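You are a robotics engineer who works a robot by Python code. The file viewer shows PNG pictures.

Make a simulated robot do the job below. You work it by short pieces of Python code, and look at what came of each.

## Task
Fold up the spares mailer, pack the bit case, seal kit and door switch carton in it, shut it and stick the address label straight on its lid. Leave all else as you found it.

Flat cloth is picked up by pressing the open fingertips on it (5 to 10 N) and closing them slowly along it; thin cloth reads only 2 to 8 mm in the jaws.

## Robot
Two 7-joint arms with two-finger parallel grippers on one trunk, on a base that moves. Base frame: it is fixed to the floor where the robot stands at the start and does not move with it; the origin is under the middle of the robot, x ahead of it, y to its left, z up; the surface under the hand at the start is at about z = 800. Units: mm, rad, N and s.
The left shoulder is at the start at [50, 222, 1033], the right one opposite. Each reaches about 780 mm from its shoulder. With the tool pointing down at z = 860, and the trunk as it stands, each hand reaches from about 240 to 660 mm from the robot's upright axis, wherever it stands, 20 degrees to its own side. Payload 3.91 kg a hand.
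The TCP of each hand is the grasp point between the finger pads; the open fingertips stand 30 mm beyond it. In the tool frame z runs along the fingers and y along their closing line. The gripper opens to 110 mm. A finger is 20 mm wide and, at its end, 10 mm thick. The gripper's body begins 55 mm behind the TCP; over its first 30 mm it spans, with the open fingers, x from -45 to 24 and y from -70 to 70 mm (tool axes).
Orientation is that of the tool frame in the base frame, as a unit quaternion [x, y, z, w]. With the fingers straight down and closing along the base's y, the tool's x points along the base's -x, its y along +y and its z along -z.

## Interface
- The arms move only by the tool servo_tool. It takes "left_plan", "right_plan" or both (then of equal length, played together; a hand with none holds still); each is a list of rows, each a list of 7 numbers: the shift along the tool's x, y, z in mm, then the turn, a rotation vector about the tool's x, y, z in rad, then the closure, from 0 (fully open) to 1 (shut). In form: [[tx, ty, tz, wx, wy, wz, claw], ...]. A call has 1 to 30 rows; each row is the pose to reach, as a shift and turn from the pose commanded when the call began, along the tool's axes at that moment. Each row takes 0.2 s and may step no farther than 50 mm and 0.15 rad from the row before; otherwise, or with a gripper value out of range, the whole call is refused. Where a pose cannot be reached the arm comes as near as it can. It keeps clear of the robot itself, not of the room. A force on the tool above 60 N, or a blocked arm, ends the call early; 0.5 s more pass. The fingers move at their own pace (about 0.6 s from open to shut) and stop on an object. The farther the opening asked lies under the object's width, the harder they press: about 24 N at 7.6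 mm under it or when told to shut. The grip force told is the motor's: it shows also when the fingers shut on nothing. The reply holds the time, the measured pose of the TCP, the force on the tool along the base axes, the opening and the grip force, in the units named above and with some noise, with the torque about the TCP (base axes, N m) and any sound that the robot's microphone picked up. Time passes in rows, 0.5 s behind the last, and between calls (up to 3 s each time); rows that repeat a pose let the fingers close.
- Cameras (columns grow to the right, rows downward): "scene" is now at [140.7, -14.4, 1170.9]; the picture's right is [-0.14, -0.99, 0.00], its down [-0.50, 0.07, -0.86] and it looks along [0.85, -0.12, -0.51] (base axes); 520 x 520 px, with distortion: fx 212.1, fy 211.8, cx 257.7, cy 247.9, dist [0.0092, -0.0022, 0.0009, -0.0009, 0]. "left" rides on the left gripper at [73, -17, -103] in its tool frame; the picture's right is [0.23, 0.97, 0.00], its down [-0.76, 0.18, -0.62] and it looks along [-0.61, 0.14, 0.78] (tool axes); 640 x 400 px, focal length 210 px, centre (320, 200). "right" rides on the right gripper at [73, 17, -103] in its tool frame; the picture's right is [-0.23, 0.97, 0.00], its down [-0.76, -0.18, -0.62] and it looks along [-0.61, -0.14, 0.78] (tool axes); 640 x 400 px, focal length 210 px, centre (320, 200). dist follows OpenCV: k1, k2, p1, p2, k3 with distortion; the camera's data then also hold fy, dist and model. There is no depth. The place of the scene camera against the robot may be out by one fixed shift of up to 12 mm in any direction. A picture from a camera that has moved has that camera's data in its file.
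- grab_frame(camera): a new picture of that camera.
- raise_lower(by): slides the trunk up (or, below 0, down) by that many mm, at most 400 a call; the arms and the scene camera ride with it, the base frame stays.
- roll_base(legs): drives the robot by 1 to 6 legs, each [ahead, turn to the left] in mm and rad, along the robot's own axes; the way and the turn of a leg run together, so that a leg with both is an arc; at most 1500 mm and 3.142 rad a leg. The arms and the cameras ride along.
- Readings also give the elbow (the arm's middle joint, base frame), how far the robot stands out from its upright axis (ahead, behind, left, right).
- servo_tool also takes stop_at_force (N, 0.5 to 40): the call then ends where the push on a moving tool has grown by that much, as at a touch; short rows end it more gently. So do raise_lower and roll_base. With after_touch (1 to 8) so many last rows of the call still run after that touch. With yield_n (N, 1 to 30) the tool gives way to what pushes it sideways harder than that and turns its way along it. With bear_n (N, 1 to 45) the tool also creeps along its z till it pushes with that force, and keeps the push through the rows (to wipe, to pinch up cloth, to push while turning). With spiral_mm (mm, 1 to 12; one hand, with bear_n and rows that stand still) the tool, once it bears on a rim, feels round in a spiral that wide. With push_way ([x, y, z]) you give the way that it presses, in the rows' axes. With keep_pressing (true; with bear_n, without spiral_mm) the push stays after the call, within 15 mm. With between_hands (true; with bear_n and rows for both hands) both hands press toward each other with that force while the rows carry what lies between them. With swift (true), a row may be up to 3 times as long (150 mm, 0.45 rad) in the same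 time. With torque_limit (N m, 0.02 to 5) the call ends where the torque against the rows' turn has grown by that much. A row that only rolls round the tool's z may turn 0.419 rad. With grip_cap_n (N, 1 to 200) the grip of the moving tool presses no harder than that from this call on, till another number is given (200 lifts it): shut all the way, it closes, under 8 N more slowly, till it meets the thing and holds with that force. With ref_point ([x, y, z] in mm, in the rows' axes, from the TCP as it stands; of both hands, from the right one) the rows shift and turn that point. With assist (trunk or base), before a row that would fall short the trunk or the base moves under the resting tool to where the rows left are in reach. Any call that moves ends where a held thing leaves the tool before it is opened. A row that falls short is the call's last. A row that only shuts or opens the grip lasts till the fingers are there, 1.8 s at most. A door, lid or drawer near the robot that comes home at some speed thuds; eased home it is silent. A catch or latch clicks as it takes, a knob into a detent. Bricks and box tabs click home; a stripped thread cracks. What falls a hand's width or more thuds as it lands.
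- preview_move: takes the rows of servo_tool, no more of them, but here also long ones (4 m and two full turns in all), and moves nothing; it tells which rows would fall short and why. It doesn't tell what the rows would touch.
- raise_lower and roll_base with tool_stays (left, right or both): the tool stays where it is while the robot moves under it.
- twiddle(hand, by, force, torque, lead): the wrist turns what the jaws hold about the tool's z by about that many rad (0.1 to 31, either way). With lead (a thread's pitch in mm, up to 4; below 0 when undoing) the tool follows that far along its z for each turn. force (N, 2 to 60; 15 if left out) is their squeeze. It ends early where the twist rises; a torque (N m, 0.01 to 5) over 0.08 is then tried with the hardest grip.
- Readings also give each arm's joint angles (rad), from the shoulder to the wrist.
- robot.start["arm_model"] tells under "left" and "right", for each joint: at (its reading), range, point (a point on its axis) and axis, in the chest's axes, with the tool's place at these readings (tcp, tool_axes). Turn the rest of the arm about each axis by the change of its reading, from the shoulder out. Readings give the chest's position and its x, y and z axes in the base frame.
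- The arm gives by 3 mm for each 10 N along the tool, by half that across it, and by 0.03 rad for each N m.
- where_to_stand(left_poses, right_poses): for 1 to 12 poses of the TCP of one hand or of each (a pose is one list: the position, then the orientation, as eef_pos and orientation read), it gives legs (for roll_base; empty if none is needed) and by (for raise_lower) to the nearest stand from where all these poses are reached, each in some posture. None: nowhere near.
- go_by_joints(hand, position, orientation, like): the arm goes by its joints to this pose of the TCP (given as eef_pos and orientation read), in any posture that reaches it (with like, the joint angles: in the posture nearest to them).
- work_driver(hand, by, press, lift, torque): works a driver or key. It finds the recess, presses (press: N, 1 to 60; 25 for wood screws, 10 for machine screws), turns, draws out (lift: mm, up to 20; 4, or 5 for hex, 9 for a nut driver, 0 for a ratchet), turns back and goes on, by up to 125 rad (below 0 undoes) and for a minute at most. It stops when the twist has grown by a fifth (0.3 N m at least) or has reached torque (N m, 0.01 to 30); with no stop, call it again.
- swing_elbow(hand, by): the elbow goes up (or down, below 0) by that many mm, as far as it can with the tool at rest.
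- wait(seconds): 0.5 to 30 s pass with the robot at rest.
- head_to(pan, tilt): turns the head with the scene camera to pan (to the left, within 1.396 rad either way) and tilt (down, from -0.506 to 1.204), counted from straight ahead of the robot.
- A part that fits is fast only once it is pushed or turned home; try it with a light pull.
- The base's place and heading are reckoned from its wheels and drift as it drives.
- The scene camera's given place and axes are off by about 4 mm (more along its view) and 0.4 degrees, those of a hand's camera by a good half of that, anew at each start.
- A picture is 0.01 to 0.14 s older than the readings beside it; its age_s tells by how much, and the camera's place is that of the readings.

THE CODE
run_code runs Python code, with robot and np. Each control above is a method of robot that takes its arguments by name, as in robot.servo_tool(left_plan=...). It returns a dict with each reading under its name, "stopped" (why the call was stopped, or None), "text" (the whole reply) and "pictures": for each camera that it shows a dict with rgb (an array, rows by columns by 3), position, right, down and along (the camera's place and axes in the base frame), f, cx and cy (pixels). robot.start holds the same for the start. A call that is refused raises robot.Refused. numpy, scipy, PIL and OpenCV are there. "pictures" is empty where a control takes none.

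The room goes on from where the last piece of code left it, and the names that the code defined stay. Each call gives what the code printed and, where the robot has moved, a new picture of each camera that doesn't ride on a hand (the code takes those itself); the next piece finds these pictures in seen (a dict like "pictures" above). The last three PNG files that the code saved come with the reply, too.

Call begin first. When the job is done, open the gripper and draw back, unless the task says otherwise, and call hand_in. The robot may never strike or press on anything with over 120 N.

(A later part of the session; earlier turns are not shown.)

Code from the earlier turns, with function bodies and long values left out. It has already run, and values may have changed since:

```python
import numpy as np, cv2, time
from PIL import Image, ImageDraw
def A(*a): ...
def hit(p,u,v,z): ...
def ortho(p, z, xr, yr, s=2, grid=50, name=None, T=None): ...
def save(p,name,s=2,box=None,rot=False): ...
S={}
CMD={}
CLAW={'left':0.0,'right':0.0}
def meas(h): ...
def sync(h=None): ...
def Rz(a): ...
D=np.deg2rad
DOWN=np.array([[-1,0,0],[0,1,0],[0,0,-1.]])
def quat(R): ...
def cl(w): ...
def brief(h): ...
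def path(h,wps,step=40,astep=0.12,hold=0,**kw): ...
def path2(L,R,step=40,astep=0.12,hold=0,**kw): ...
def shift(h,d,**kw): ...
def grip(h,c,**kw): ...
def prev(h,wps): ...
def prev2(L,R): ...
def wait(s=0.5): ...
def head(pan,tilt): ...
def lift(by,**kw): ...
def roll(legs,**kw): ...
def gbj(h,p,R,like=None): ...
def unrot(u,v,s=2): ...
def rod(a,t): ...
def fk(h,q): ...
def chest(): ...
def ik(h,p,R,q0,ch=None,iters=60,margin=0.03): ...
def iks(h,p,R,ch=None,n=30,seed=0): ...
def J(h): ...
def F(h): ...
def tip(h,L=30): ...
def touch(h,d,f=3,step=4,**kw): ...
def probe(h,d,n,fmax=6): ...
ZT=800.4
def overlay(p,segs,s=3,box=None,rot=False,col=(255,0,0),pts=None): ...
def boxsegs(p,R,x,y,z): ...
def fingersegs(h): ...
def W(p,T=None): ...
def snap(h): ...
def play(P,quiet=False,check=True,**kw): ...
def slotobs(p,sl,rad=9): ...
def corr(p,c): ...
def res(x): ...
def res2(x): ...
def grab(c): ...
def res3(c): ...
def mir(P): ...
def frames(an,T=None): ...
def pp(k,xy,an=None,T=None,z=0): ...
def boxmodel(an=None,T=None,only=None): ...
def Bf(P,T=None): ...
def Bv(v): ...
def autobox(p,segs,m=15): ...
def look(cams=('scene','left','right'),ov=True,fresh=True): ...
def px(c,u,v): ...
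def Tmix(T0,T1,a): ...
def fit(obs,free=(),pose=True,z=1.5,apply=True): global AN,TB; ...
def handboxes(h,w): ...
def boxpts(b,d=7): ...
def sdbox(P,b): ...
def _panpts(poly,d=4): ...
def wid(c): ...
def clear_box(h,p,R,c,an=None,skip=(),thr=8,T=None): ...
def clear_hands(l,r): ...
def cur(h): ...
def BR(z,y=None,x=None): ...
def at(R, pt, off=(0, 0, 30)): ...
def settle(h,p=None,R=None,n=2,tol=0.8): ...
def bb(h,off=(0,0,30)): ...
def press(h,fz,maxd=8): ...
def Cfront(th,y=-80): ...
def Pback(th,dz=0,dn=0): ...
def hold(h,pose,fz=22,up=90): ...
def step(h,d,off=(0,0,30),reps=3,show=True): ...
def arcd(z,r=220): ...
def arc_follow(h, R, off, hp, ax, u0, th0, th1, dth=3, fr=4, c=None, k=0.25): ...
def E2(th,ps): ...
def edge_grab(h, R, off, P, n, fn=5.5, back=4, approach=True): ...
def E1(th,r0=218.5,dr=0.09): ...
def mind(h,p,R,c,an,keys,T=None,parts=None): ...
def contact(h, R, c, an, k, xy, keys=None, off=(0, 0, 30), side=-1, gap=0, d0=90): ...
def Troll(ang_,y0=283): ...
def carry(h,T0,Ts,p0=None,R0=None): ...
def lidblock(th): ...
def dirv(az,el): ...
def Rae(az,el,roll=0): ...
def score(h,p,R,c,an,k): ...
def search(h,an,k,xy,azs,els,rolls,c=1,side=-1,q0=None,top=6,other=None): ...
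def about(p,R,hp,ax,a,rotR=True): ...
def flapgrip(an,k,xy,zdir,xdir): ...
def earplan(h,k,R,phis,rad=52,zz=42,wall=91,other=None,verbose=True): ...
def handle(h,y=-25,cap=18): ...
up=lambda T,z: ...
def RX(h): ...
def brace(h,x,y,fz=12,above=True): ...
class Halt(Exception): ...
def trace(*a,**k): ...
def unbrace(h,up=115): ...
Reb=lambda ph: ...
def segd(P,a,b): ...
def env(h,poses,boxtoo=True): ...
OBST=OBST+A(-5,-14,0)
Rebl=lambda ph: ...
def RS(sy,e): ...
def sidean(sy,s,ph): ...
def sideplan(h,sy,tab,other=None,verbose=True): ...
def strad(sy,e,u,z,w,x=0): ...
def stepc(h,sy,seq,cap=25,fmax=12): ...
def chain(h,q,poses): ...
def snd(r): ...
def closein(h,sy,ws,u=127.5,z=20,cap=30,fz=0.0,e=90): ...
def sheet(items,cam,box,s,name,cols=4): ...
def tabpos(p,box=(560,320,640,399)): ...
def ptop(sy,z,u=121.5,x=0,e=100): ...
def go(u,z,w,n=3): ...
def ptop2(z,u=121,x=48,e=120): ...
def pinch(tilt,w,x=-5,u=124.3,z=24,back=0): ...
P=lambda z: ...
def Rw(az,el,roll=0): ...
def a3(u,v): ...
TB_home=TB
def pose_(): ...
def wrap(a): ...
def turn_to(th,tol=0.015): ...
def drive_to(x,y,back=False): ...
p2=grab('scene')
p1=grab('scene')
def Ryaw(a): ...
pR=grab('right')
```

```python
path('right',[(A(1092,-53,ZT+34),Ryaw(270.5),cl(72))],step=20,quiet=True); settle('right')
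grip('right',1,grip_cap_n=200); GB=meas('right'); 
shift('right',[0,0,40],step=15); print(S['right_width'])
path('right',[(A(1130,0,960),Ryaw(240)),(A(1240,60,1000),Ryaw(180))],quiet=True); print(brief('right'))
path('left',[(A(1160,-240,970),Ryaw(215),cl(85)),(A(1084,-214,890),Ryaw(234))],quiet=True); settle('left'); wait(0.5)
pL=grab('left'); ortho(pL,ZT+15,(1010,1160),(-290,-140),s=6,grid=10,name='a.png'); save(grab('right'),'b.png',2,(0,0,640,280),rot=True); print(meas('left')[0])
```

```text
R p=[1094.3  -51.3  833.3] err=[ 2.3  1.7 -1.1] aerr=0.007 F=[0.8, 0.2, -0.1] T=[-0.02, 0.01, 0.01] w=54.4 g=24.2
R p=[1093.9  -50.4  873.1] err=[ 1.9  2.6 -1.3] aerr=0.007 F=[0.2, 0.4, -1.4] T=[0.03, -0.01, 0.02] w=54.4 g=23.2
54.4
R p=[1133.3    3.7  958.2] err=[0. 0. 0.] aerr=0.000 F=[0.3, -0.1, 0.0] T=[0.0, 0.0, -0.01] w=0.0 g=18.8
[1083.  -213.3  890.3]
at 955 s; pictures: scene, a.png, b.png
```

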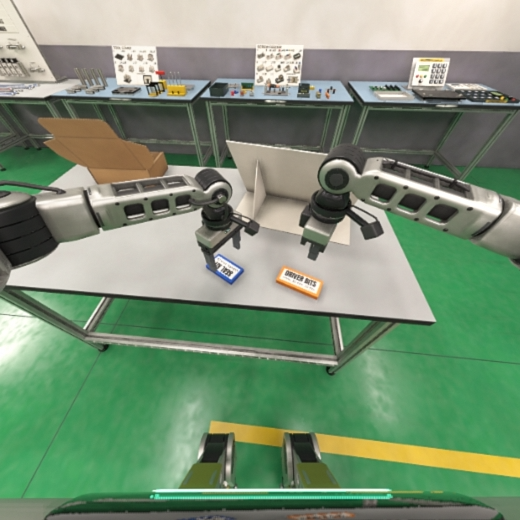

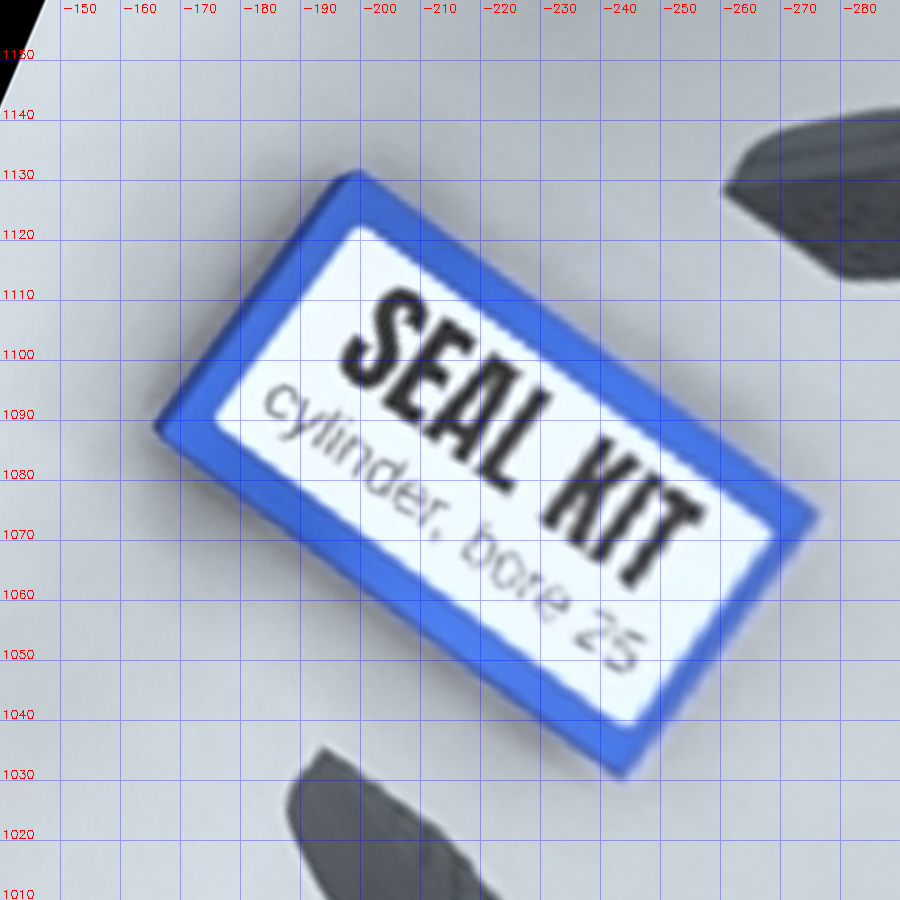

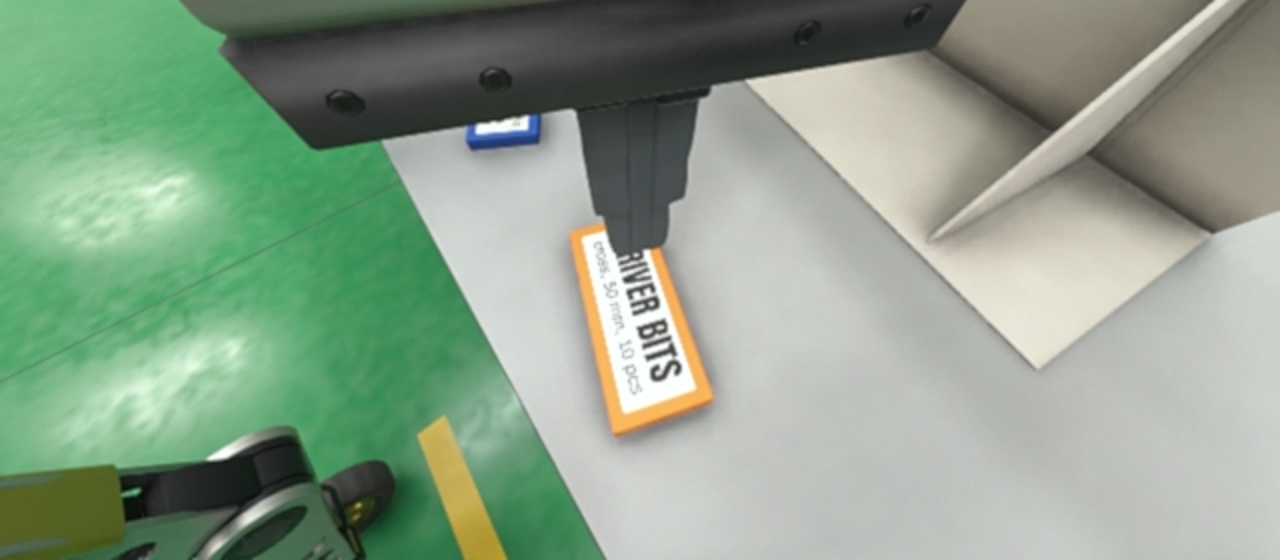

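```python
pR=grab('right'); pS=grab('scene')
ortho(pR,ZT+13,(1060,1200),(-80,80),s=6,grid=10,name='a.png')
ortho(pS,ZT+13,(1060,1200),(-80,80),s=6,grid=10,name='b.png')
save(pL,'c.png',4,(200,20,440,230),rot=True)
```

```text
at 955 s; pictures: a.png, b.png, c.png
```

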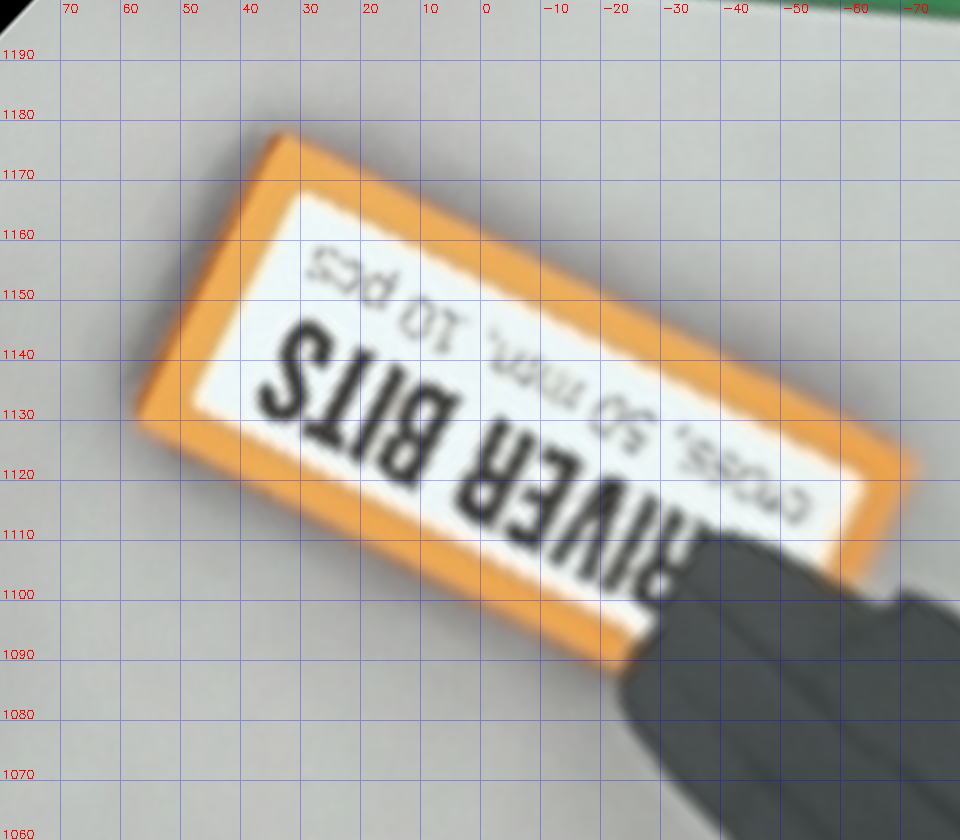

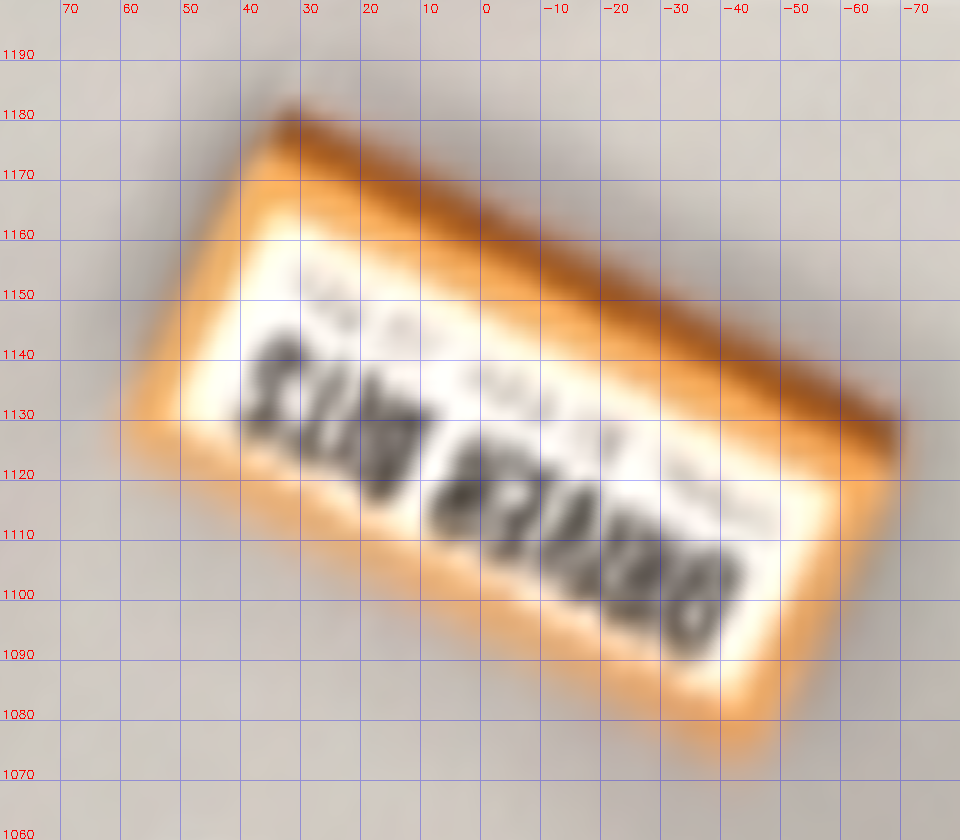

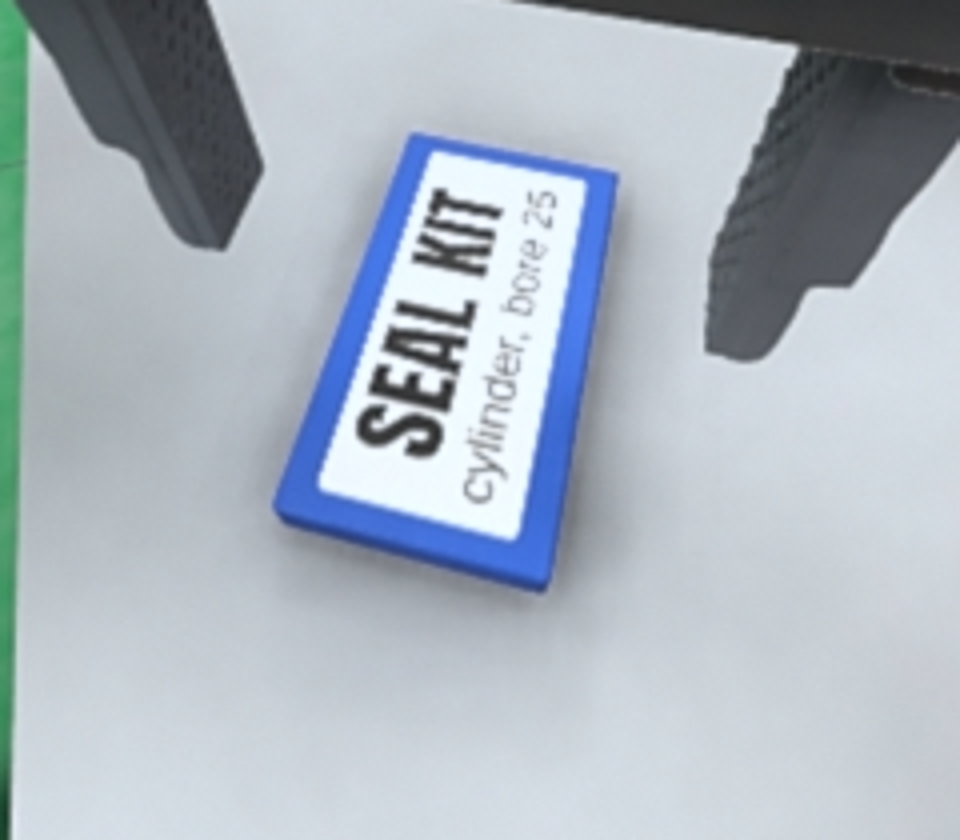

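```python
def lowgrasp(h,xy,a,wopen=72,cap=200,fz=2.5):
    R=Ryaw(a); path(h,[(A(xy[0],xy[1],ZT+36),R,cl(wopen))],step=20,quiet=True); settle(h,n=3,tol=0.6)
    for i in range(8):
        p,_=CMD[h]; play({h:[(p-A(0,0,1.5),R,CLAW[h])]*3},quiet=True,check=False)
        if F(h)[2]>fz: break
    print('touch',np.round(meas(h)[0],1),F(h))
    r=play({h:[(CMD[h][0],R,1)]*4},quiet=True,check=False,grip_cap_n=cap); print(brief(h))
def watch(h,n=4,dt=1.5,box=(200,200,440,400)):
    out=[]
    for i in range(n):
        p=grab(h); out.append((0,p,p)); print('w',S[h+'_width'],'g',S[h+'_finger_force'],F(h),end=' | ')
        if i<n-1: wait(dt)
    print(); sheet(out,h,box,1.9,'a.png',cols=4); return out
lowgrasp('left',(1081,-220),233.5)
o0=grab('left')
r=shift('left',[0,0,12],step=6,quiet=True); print(snd(r))
O=watch('left')
```

```text
touch [1080.  -218.2  831. ] [ 0.2 -0.2  3.1]
L p=[1080.1 -217.7  831.3] err=[-0.9  2.3  2.4] aerr=0.008 F=[0.5, -0.3, 2.4] T=[-0.01, -0.04, -0.02] w=57.1 g=24.1
[]
w 57.1 g 23.9 [ 0.1 -0.2  0. ] | w 57.1 g 23.3 [ 0.5 -0.3 -0.1] | w 57.1 g 24.0 [ 1.3 -1.6 -1.4] | w 57.1 g 24.0 [ 0.3 -0.1  0.6] |
at 968 s; pictures: scene, a.png
```

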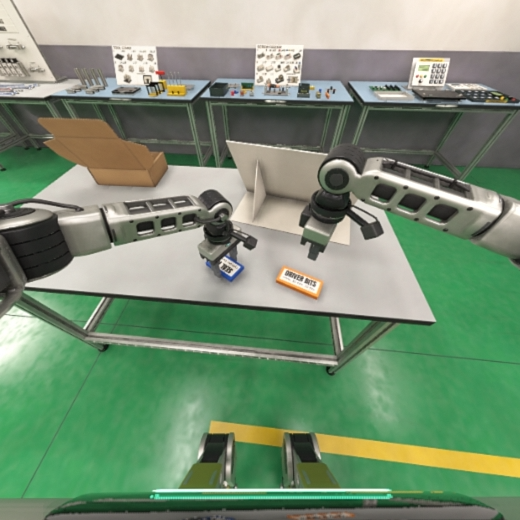

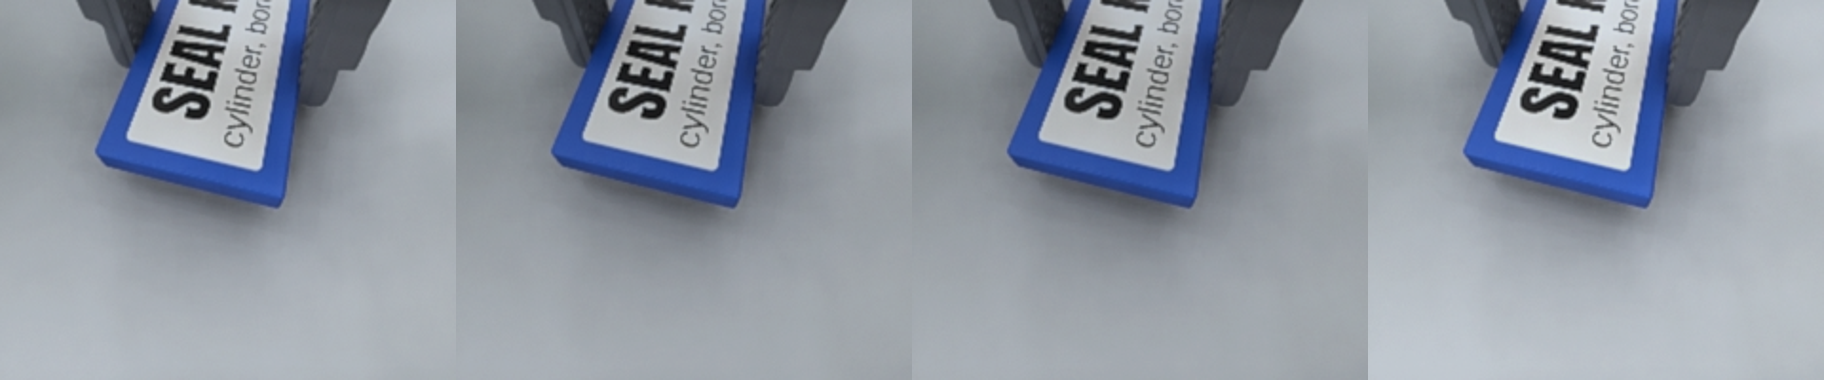

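```python
def labcen(p,box=(200,200,440,340)):
    a=np.array(Image.fromarray(p['rgb']).rotate(180).crop(box)).astype(float)
    sat=(a.max(2)-a.min(2))/(a.max(2)+1); m=sat>0.45
    ys,xs=np.nonzero(m); return np.round([xs.mean(),ys.mean(),ys.max(),m.sum()],1)
print(labcen(o0),labcen(O[0][1]),labcen(O[-1][1]))
r=path('left',[(A(1090,-290,846),Ryaw(185))],step=20,astep=0.08,quiet=True); wait(0.5); print(labcen(grab('left')),S['left_width'],r['stopped'])
r=path('left',[(A(1120,-300,900),Ryaw(185))],step=20,astep=0.08,quiet=True); wait(0.5); print(labcen(grab('left')),S['left_width'],r['stopped'])
path('right',[(A(1126,-7,890),Ryaw(242.5),cl(80))],quiet=True); settle('right'); wait(0.5)
pR=grab('right'); ortho(pR,ZT+11,(1060,1200),(-80,80),s=6,grid=10,name='a.png')
```

```text
[ 110.1   64.1  108.  3490. ] [ 110.2   64.4  108.  3508. ] [ 110.1   64.4  108.  3499. ]
[ 110.1   64.6  108.  3472. ] 57.1 None
[  78.7   84.7  139.  5337. ] 57.1 None
at 976 s; pictures: scene, a.png
```

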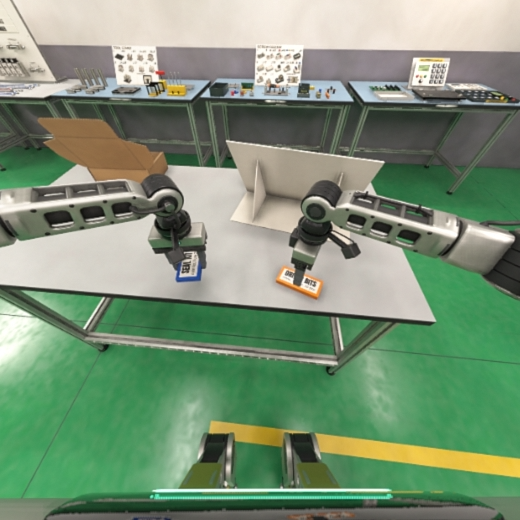

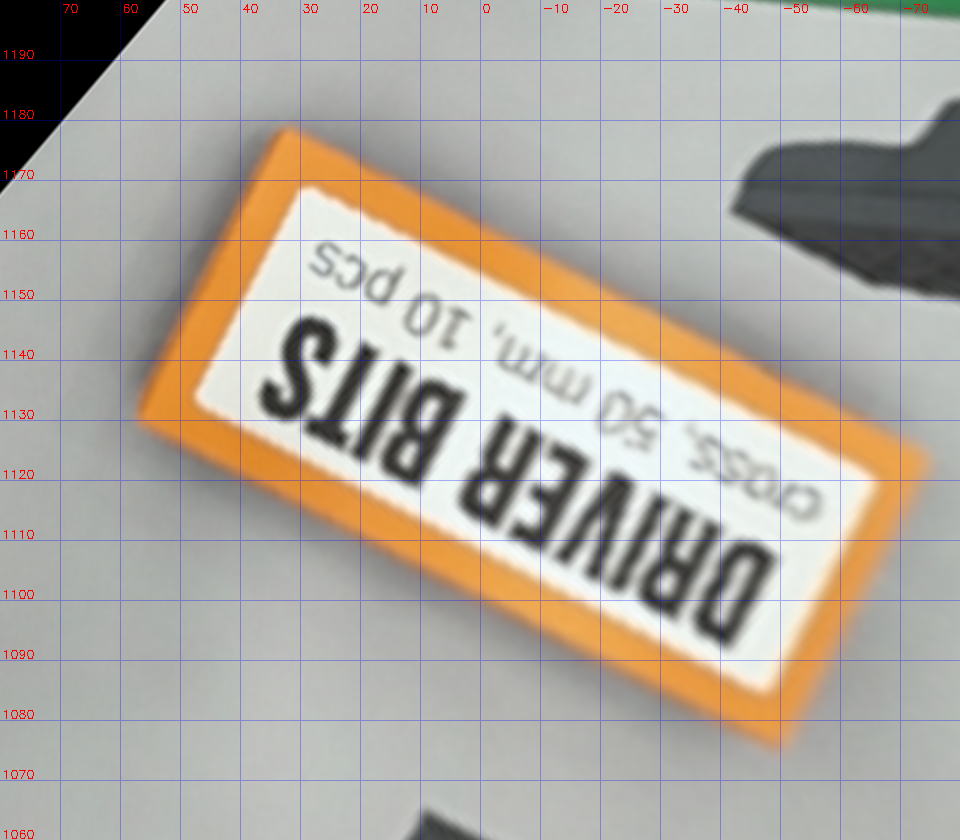

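```python
def labcen(p,col,box=(200,150,440,400)):
    a=np.array(Image.fromarray(p['rgb']).rotate(180).crop(box)); hsv=cv2.cvtColor(a,cv2.COLOR_RGB2HSV).astype(int)
    lo,hi={'b':(100,130),'o':(8,22),'y':(23,36)}[col]; m=(hsv[...,0]>=lo)&(hsv[...,0]<=hi)&(hsv[...,1]>(130 if col!='o' else 150))
    ys,xs=np.nonzero(m); return np.round([xs.mean(),ys.mean(),ys.max(),m.sum()],1)
print(labcen(o0,'b'),labcen(grab('left'),'b'))
lowgrasp('right',(1127,-8),242.5)
b0=grab('right'); print(labcen(b0,'o'))
r=shift('right',[0,0,12],step=6,quiet=True); print(snd(r))
O=watch('right'); print([labcen(o[1],'o') for o in O])
r=path('right',[(A(1105,-10,846),Ryaw(180))],step=20,astep=0.08,quiet=True); wait(0.5); print(labcen(grab('right'),'o'),S['right_width'],r['stopped'])
```

```text
[ 112.6  101.2  158.  4019. ] [ 112.6   99.6  158.  4008. ]
touch [1126.    -9.1  830.3] [0.3 1.1 4.4]
R p=[1125.8   -9.4  830.3] err=[-1.2 -1.4  1.4] aerr=0.004 F=[-1.9, 1.1, 5.5] T=[0.05, -0.13, 0.01] w=54.4 g=23.9
[ 125.7  121.7  184.  4437. ]
[]
w 54.4 g 23.9 [ 1.1 -0.3 -1.4] | w 54.4 g 24.1 [ 0.3 -0.4 -1. ] | w 54.4 g 23.6 [ 0.6  0.  -0.9] | w 54.4 g 23.6 [-0.7  0.6 -2.2] | 
[array([ 125.6,  121.2,  184. , 4399. ]), array([ 125.5,  121.3,  184. , 4379. ]), array([ 125.6,  121.3,  184. , 4388. ]), array([ 125.5,  121.3,  184. , 4394. ])]
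[ 125.2  120.1  183.  4394. ] 54.4 None
at 992 s; pictures: scene, a.png
```

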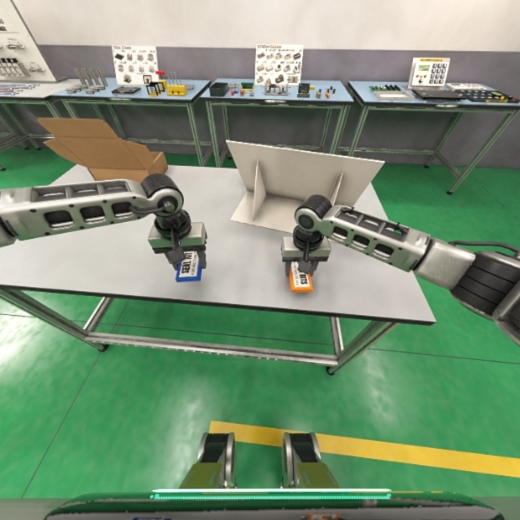

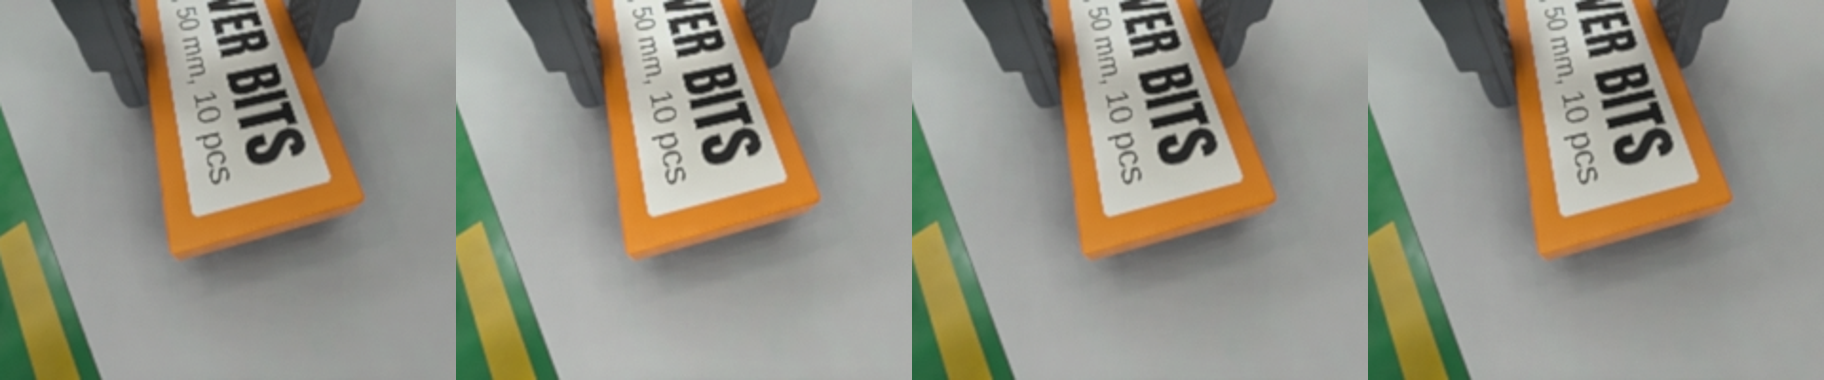

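```python
def gray(p): return cv2.cvtColor(np.array(Image.fromarray(p['rgb']).rotate(180)),cv2.COLOR_RGB2GRAY).astype(np.float32)
def tshift(p0,p1,cs,r=13):
    g0,g1=gray(p0),gray(p1); out=[]
    for cx,cy in cs:
        t=cv2.resize(g0[cy-r:cy+r,cx-r:cx+r],None,fx=8,fy=8,interpolation=cv2.INTER_CUBIC); s=cv2.resize(g1[cy-r-8:cy+r+8,cx-r-8:cx+r+8],None,fx=8,fy=8,interpolation=cv2.INTER_CUBIC)
        m=cv2.matchTemplate(s,t,cv2.TM_CCOEFF_NORMED); y,x=np.unravel_index(m.argmax(),m.shape); out.append((x/8-8,y/8-8))
    return np.round(out,2).tolist()
CS=[(325,215),(335,272)]; CSL=[(310,210),(302,252)]
print('so far',tshift(b0,grab('right'),CS),tshift(o0,grab('left'),CSL))
path('left',[(A(1110,-300,846),None)],quiet=True)
pr,pl=CMD['right'][0].copy(),CMD['left'][0].copy()
for k in range(2):
    r=path2([(pl+A(-40,30,8),Ryaw(215)),(pl+A(0,-30,0),Ryaw(165)),(pl+A(-40,30,20),Ryaw(215)),(pl,Ryaw(185))],[(pr+A(-30,-30,8),Ryaw(210)),(pr+A(0,30,0),Ryaw(160)),(pr+A(-30,-30,20),Ryaw(210)),(pr,Ryaw(180))],step=48,astep=0.145,quiet=True); wait(0.5)
    print(r['stopped'],S['right_width'],S['left_width'],tshift(b0,grab('right'),CS),tshift(o0,grab('left'),CSL))
```

```text
so far [[0.0, 0.0], [0.0, 0.0]] [[0.12, 0.0], [0.0, 0.0]]
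None 54.4 57.1 [[0.0, 0.0], [0.0, 0.0]] [[0.12, 0.0], [0.0, 0.0]]
None 54.4 57.1 [[0.0, 0.0], [0.0, 0.0]] [[0.0, 0.0], [0.0, 0.0]]
at 1003 s; pictures: scene
```

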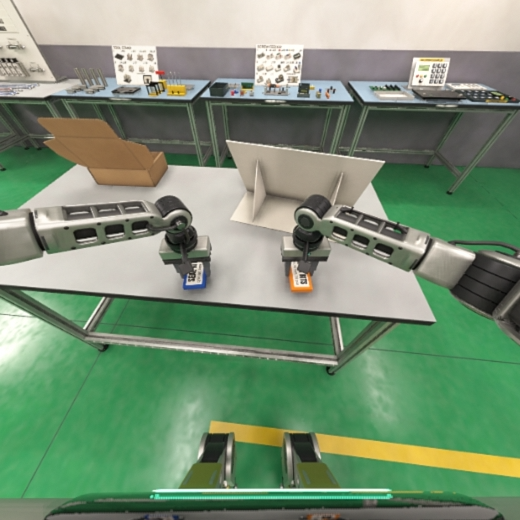

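```python
pS=grab('scene'); ortho(pS,ZT,(450,1250),(-900,100),s=1.3,grid=50,name='a.png')
print('wheel',np.round(hit(pS,218,433,100)),'rail',np.round(hit(pS,218,353,170)),'foot',np.round(hit(pS,330,372,10)))
print(robot.where_to_stand(left_poses=[[925,-450,835]+quat(Ryaw(180)),[930,-340,835]+quat(Ryaw(180))])['text'])
```

```text
wheel [1438. -287.  100.] rail [1141. -315.  170.] foot [1192.  272.   10.]
legs: [[0.0, 0.785], [106.1, 0.0], [0.0, -1.047]]
by: -200.0
at 1003 s; pictures: scene, a.png
```

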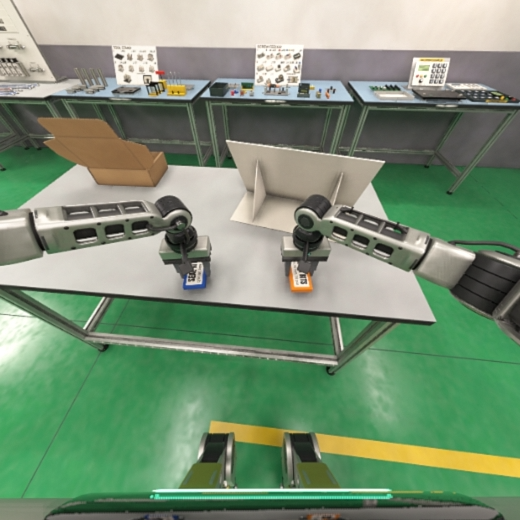

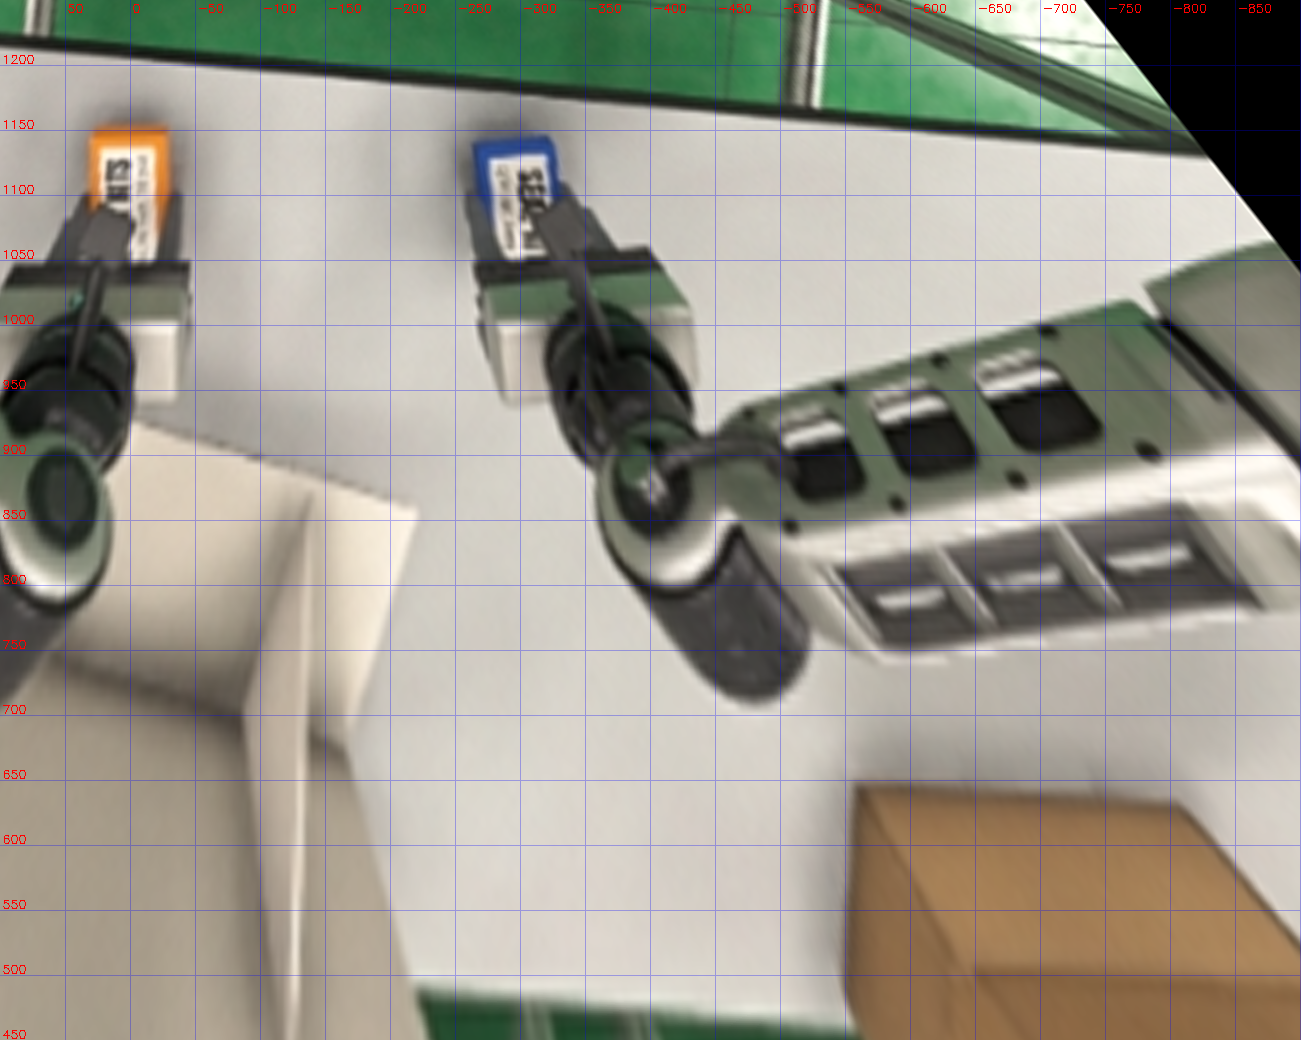

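```python
def setdown(h,xy,R,z0,wopen,fz=2.5,zlo=None):
    path(h,[(A(xy[0],xy[1],z0+5),R)],step=20,quiet=True); settle(h,n=2,tol=0.8)
    f0=F(h)[2]
    for i in range(9):
        p,_=CMD[h]; play({h:[(p-A(0,0,1.5),R,CLAW[h])]*3},quiet=True,check=False)
        if F(h)[2]>fz: break
    print('down',np.round(meas(h)[0],1),F(h))
    play({h:[(CMD[h][0]+A(0,0,1.5),R,cl(wopen))]*3},quiet=True,check=False)
path('left',[(A(1080,-390,850),Ryaw(184))],step=25,quiet=True)
path('right',[(A(1085,-190,848),Ryaw(184))],step=25,quiet=True)
setdown('right',(1085,-190),Ryaw(184),ZT+30,70)
sync('right'); path('right',[(A(1085,-190,900),None),(A(1260,60,990),Ryaw(180),cl(85))],quiet=True)
lift(-90,tool_stays='both'); print(S['left_width'])
roll([[125,0]]); print(S['stands out'],S['left_eef_pos'],S['right_eef_pos'],S['right_elbow'])
print(prev('left',[(A(860,-445,850),Ryaw(184)),(A(860,-445,830),Ryaw(184)),(A(860,-330,830),Ryaw(184)),(A(1085,-190,830),Ryaw(184))]))
```

```text
down [1083.4 -192.   829.1] [1.7 0.4 7.3]
 None [1572.3, -121.3, 1129.2]
57.1
stopped in leg 1: the robot was blocked (the scanner: something stands in the base's way); the commanded pose is now the measured one stopped in leg 1: the robot was blocked (the scanner: something stands in the base's way); the commanded pose is now the measured one [1469.7, -120.9, -3.14]
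[543.0, 293.0, 492.0, 511.0] [971.4, -387.2, 852.1] [1157.0, 58.8, 989.9] [1223.4, 319.7, 1076.5]
every row is in reach
at 1023 s; pictures: scene
```

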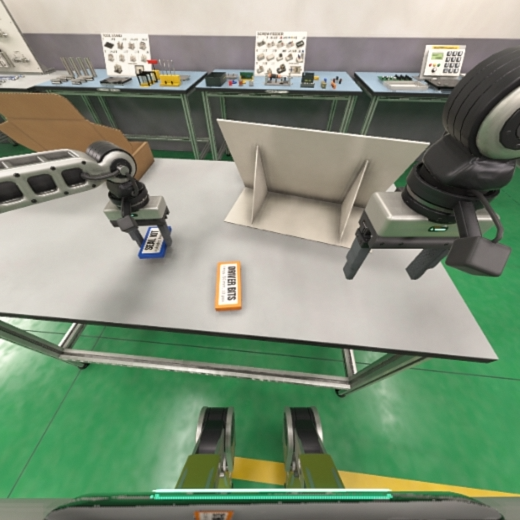

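```python
path('left',[(A(862,-445,850),Ryaw(184))],step=25,quiet=True)
setdown('left',(862,-445),Ryaw(184),ZT+31,74)
sync('left'); path('left',[(A(865,-445,885),None),(A(1080,-192,890),Ryaw(184),cl(80))],quiet=True); settle('left'); wait(0.5)
pL=grab('left'); ortho(pL,ZT+11,(1000,1160),(-270,-110),s=5,grid=10,name='a.png')
```

```text
down [ 863.  -445.3  831.3] [-0.9 -1.1  3.4]
at 1034 s; pictures: scene, a.png
```

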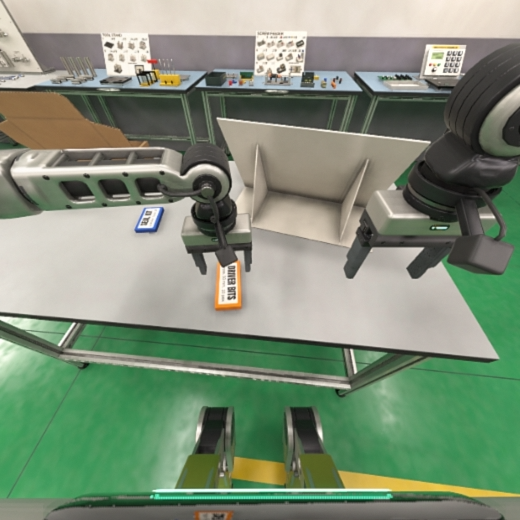

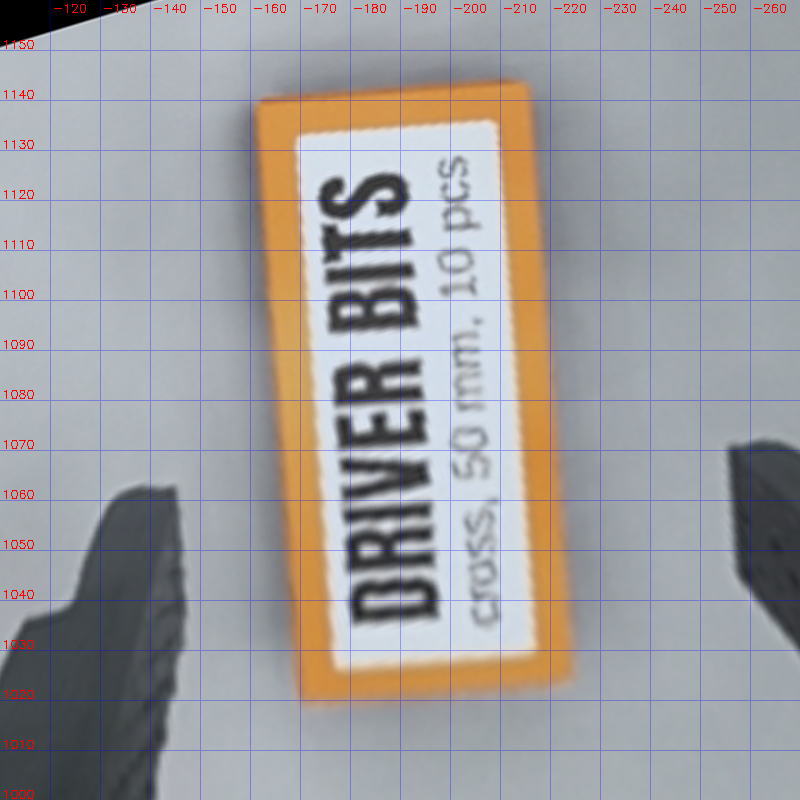

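```python
lowgrasp('left',(1081.5,-193),184.2)
r=path('left',[(A(1081,-193,848),None),(A(1040,-345,850),None),(A(866,-345,850),None)],step=25,quiet=True); print(r['stopped'],S['left_width'])
if not r['stopped']:
    setdown('left',(864,-345),Ryaw(184),ZT+31,72)
    sync('left'); path('left',[(A(868,-345,885),None),(A(1150,-300,990),Ryaw(190),cl(85))],quiet=True)
    roll([[-150,0]]); lift(80); print(S['stands out'])
```

```text
touch [1080.8 -192.1  830.2] [ 1.1 -1.5  4.8]
L p=[1080.9 -192.4  830.4] err=[-0.6  0.6  3. ] aerr=0.007 F=[0.8, -0.1, 4.8] T=[-0.02, -0.01, -0.01] w=54.5 g=24.2
None 54.5
down [ 865.3 -344.8  830. ] [-2.3 -0.1  4.1]
 None [1621.4, -118.1, 3.137]
 None [1620.6, -120.6, 1214.1]
[366.0, 293.0, 514.0, 512.0]
at 1058 s; pictures: scene
```

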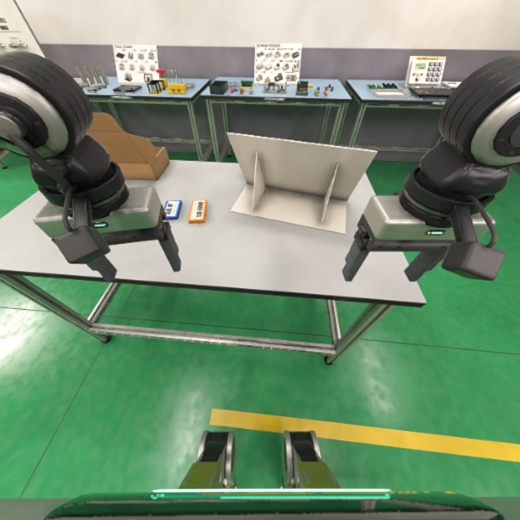

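```python
head(0,0.6)
drive_to(1600,-1680); drive_to(120,-1640)
turn_to(np.pi/2+0.05); wait(0.5); p1=grab('scene'); save(p1,'a.png',2)
```

```text
None [1621.9, -124.9, -1.613]
 None [1619.9, -124.5, -1.589]
 None [1629.2, -1666.3, -1.563]
 None [1626.0, -1663.7, -3.137]
 None [1628.8, -1668.4, 3.129]
 None [113.8, -1682.8, -3.128]
 None [114.6, -1673.0, 1.632]
at 1089 s; pictures: scene, a.png
```

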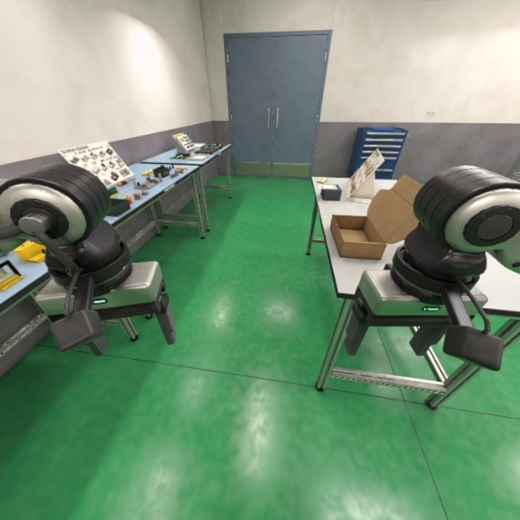

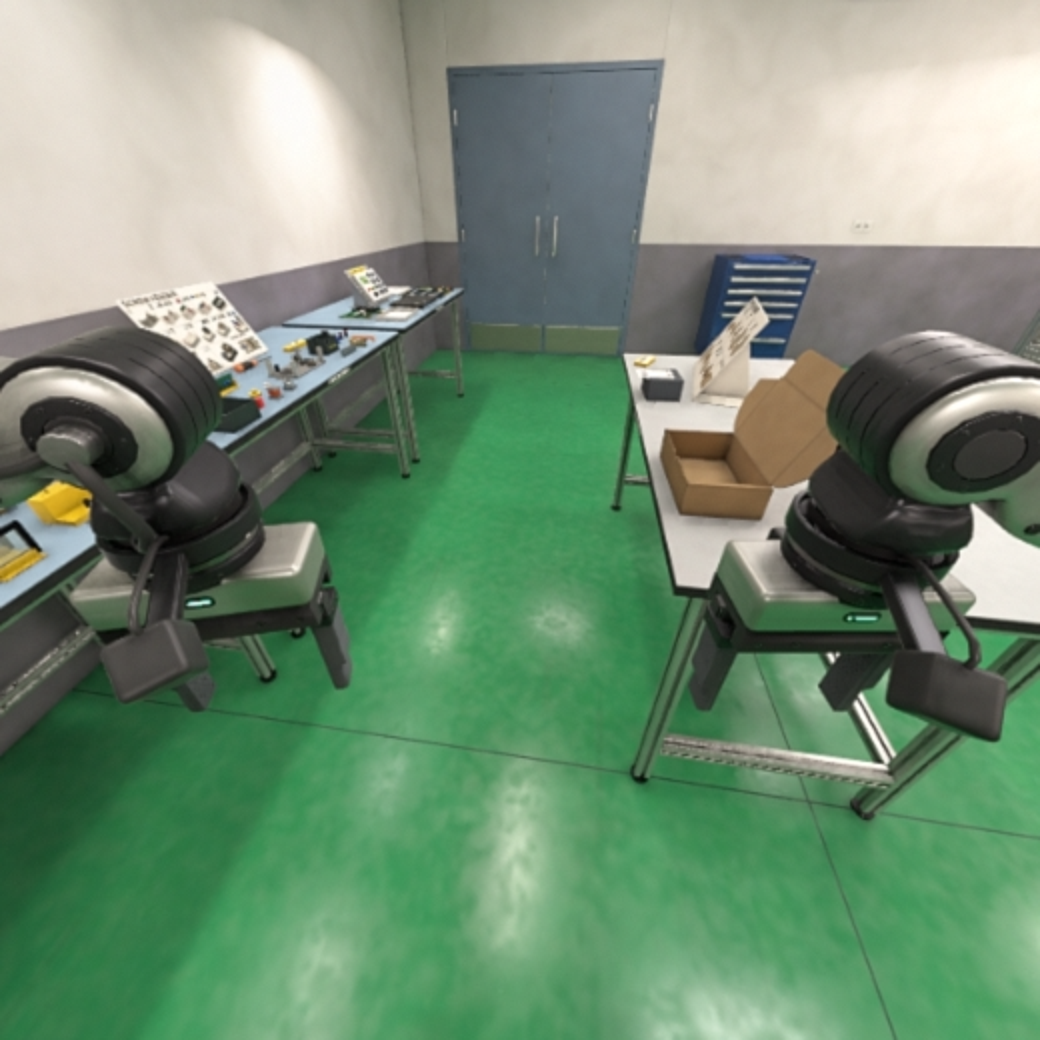

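```python
OBST0=OBST.copy()
def rigid2(P,Q):
    P=np.array(P,float)[:,:2]; Q=np.array(Q,float)[:,:2]; pc,qc=P.mean(0),Q.mean(0); H=(P-pc).T@(Q-qc)
    th=np.arctan2(H[0,1]-H[1,0],H[0,0]+H[1,1]); R=Rz(th); t=np.r_[qc,0]-R@np.r_[pc,0]
    print('rot',round(np.rad2deg(th),2),'t',np.round(t),'res',np.round(np.linalg.norm((np.c_[P,np.zeros(len(P))]@R.T+t)[:,:2]-Q,axis=1),1)); return t,R
Q=[hit(p1,677/2,587/2,ZT),hit(p1,682/2,514/2,ZT),hit(p1,760/2,520/2,ZT),hit(p1,665/2,430/2,ZT+78),hit(p1,691/2,401/2,ZT)]
Pw=[(377,-1048,0),W([-81.5,-128,0],TB_home),W([81.5,-128,0],TB_home),W([-81,128,0],TB_home),(598,-206,0)]
print(np.round(Q)); OD=rigid2(Pw,Q)
def od(x,y): return (OD[0]+OD[1]@A(x,y,0))[:2]
def odh(a): return a+np.arctan2(OD[1][1,0],OD[1][0,0])
print(od(-40,-560),pose_())
drive_to(*od(-40,-560)); turn_to(odh(-0.02)); head(0,0.75); wait(0.5); p1=grab('scene'); save(p1,'a.png',2)
```

```text
[[  350. -1010.   800.]
 [  412.  -801.   800.]
 [  566.  -811.   800.]
 [  416.  -561.   878.]
 [  604.  -166.   800.]]
rot -1.9 t [12. 58.  0.] res [ 9.5 10.7  5.7  7.2  2.5]
[ -46.759 -500.353] [  114.6   -1673.        1.632]
 None [113.5, -1679.8, 1.707]
 None [-48.6, -508.5, 1.71]
 None [-48.0, -509.9, -0.025]
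 None [-45.1, -508.1, -0.055]
at 1102 s; pictures: scene, a.png
```

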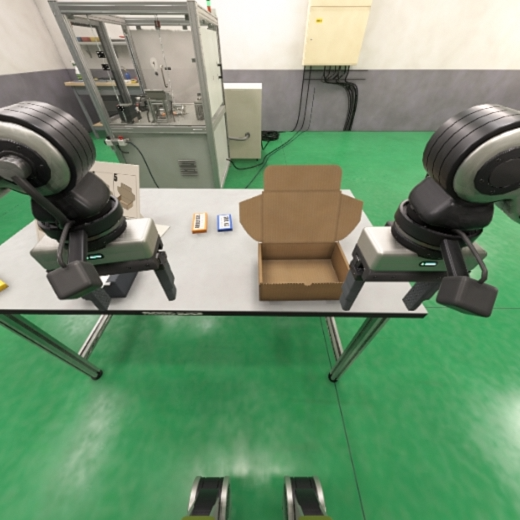

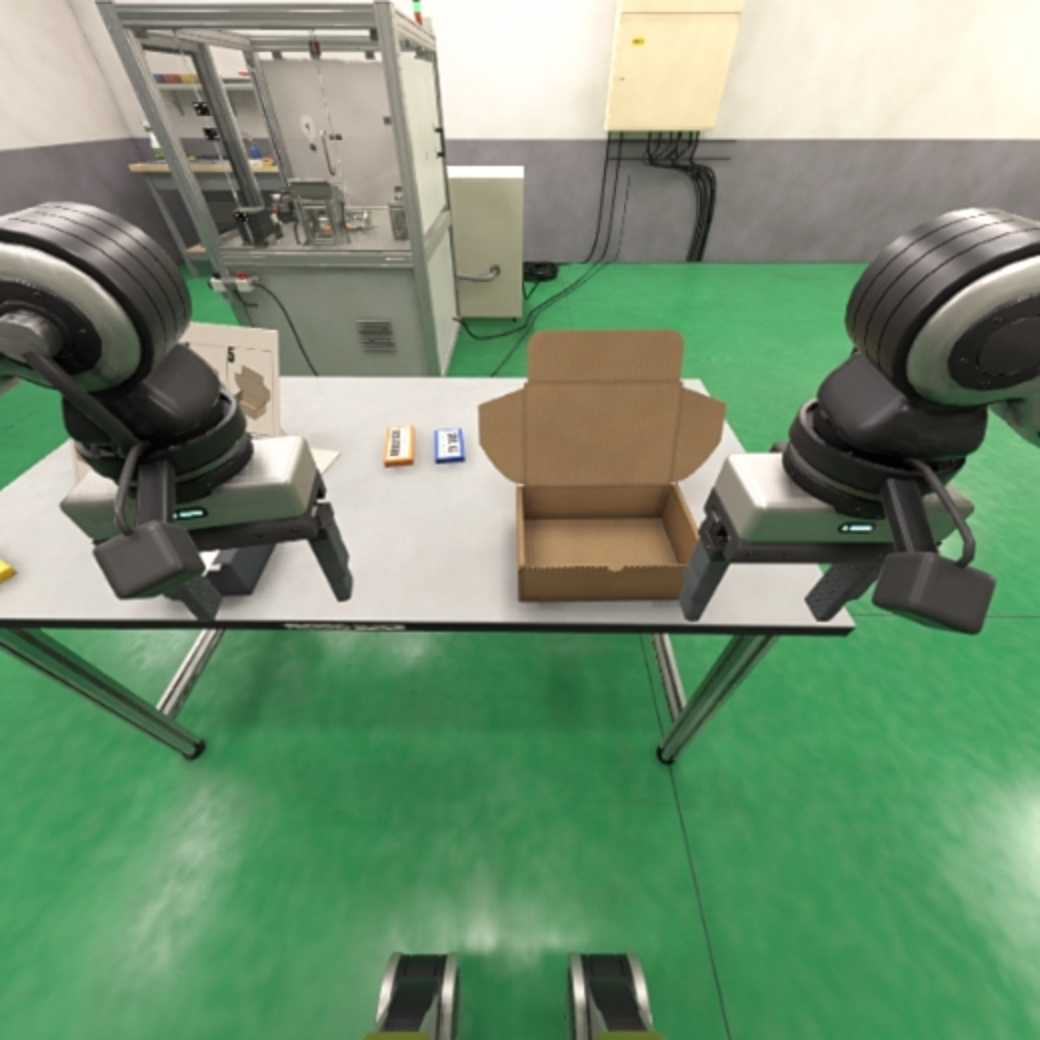

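```python
Q=[hit(p1,856/2,627/2,ZT),hit(p1,519/2,600/2,ZT),hit(p1,341/2,452/2,ZT),hit(p1,701/2,380/2,ZT),hit(p1,667/2,755/2,10),hit(p1,194/2,749/2,10)]
Pw=[(377,-1048,0),W([-81.5,128,0],TB_home),(781,-254,0)]
print(np.round(Q)); OD=rigid2(Pw,Q[:3])
OD=(OD[0],OD[1])
drive_to(*od(-50,-70)); turn_to(odh(-0.03)); wait(0.5); p1=grab('scene'); save(p1,'a.png',2)
```

```text
[[  363.  -990.   800.]
 [  426.  -541.   800.]
 [  788.  -205.   800.]
 [ 1047. -1037.   800.]
 [  433.  -951.    10.]
 [  516.   338.    10.]]
rot -1.49 t [15. 68.  0.] res [1.5 2.4 1.3]
 None [-44.0, -509.7, 1.526]
 None [-49.8, -509.7, 1.554]
 None [-34.7, -14.6, 1.543]
 None [-37.3, -15.8, -0.052]
at 1115 s; pictures: scene, a.png
```

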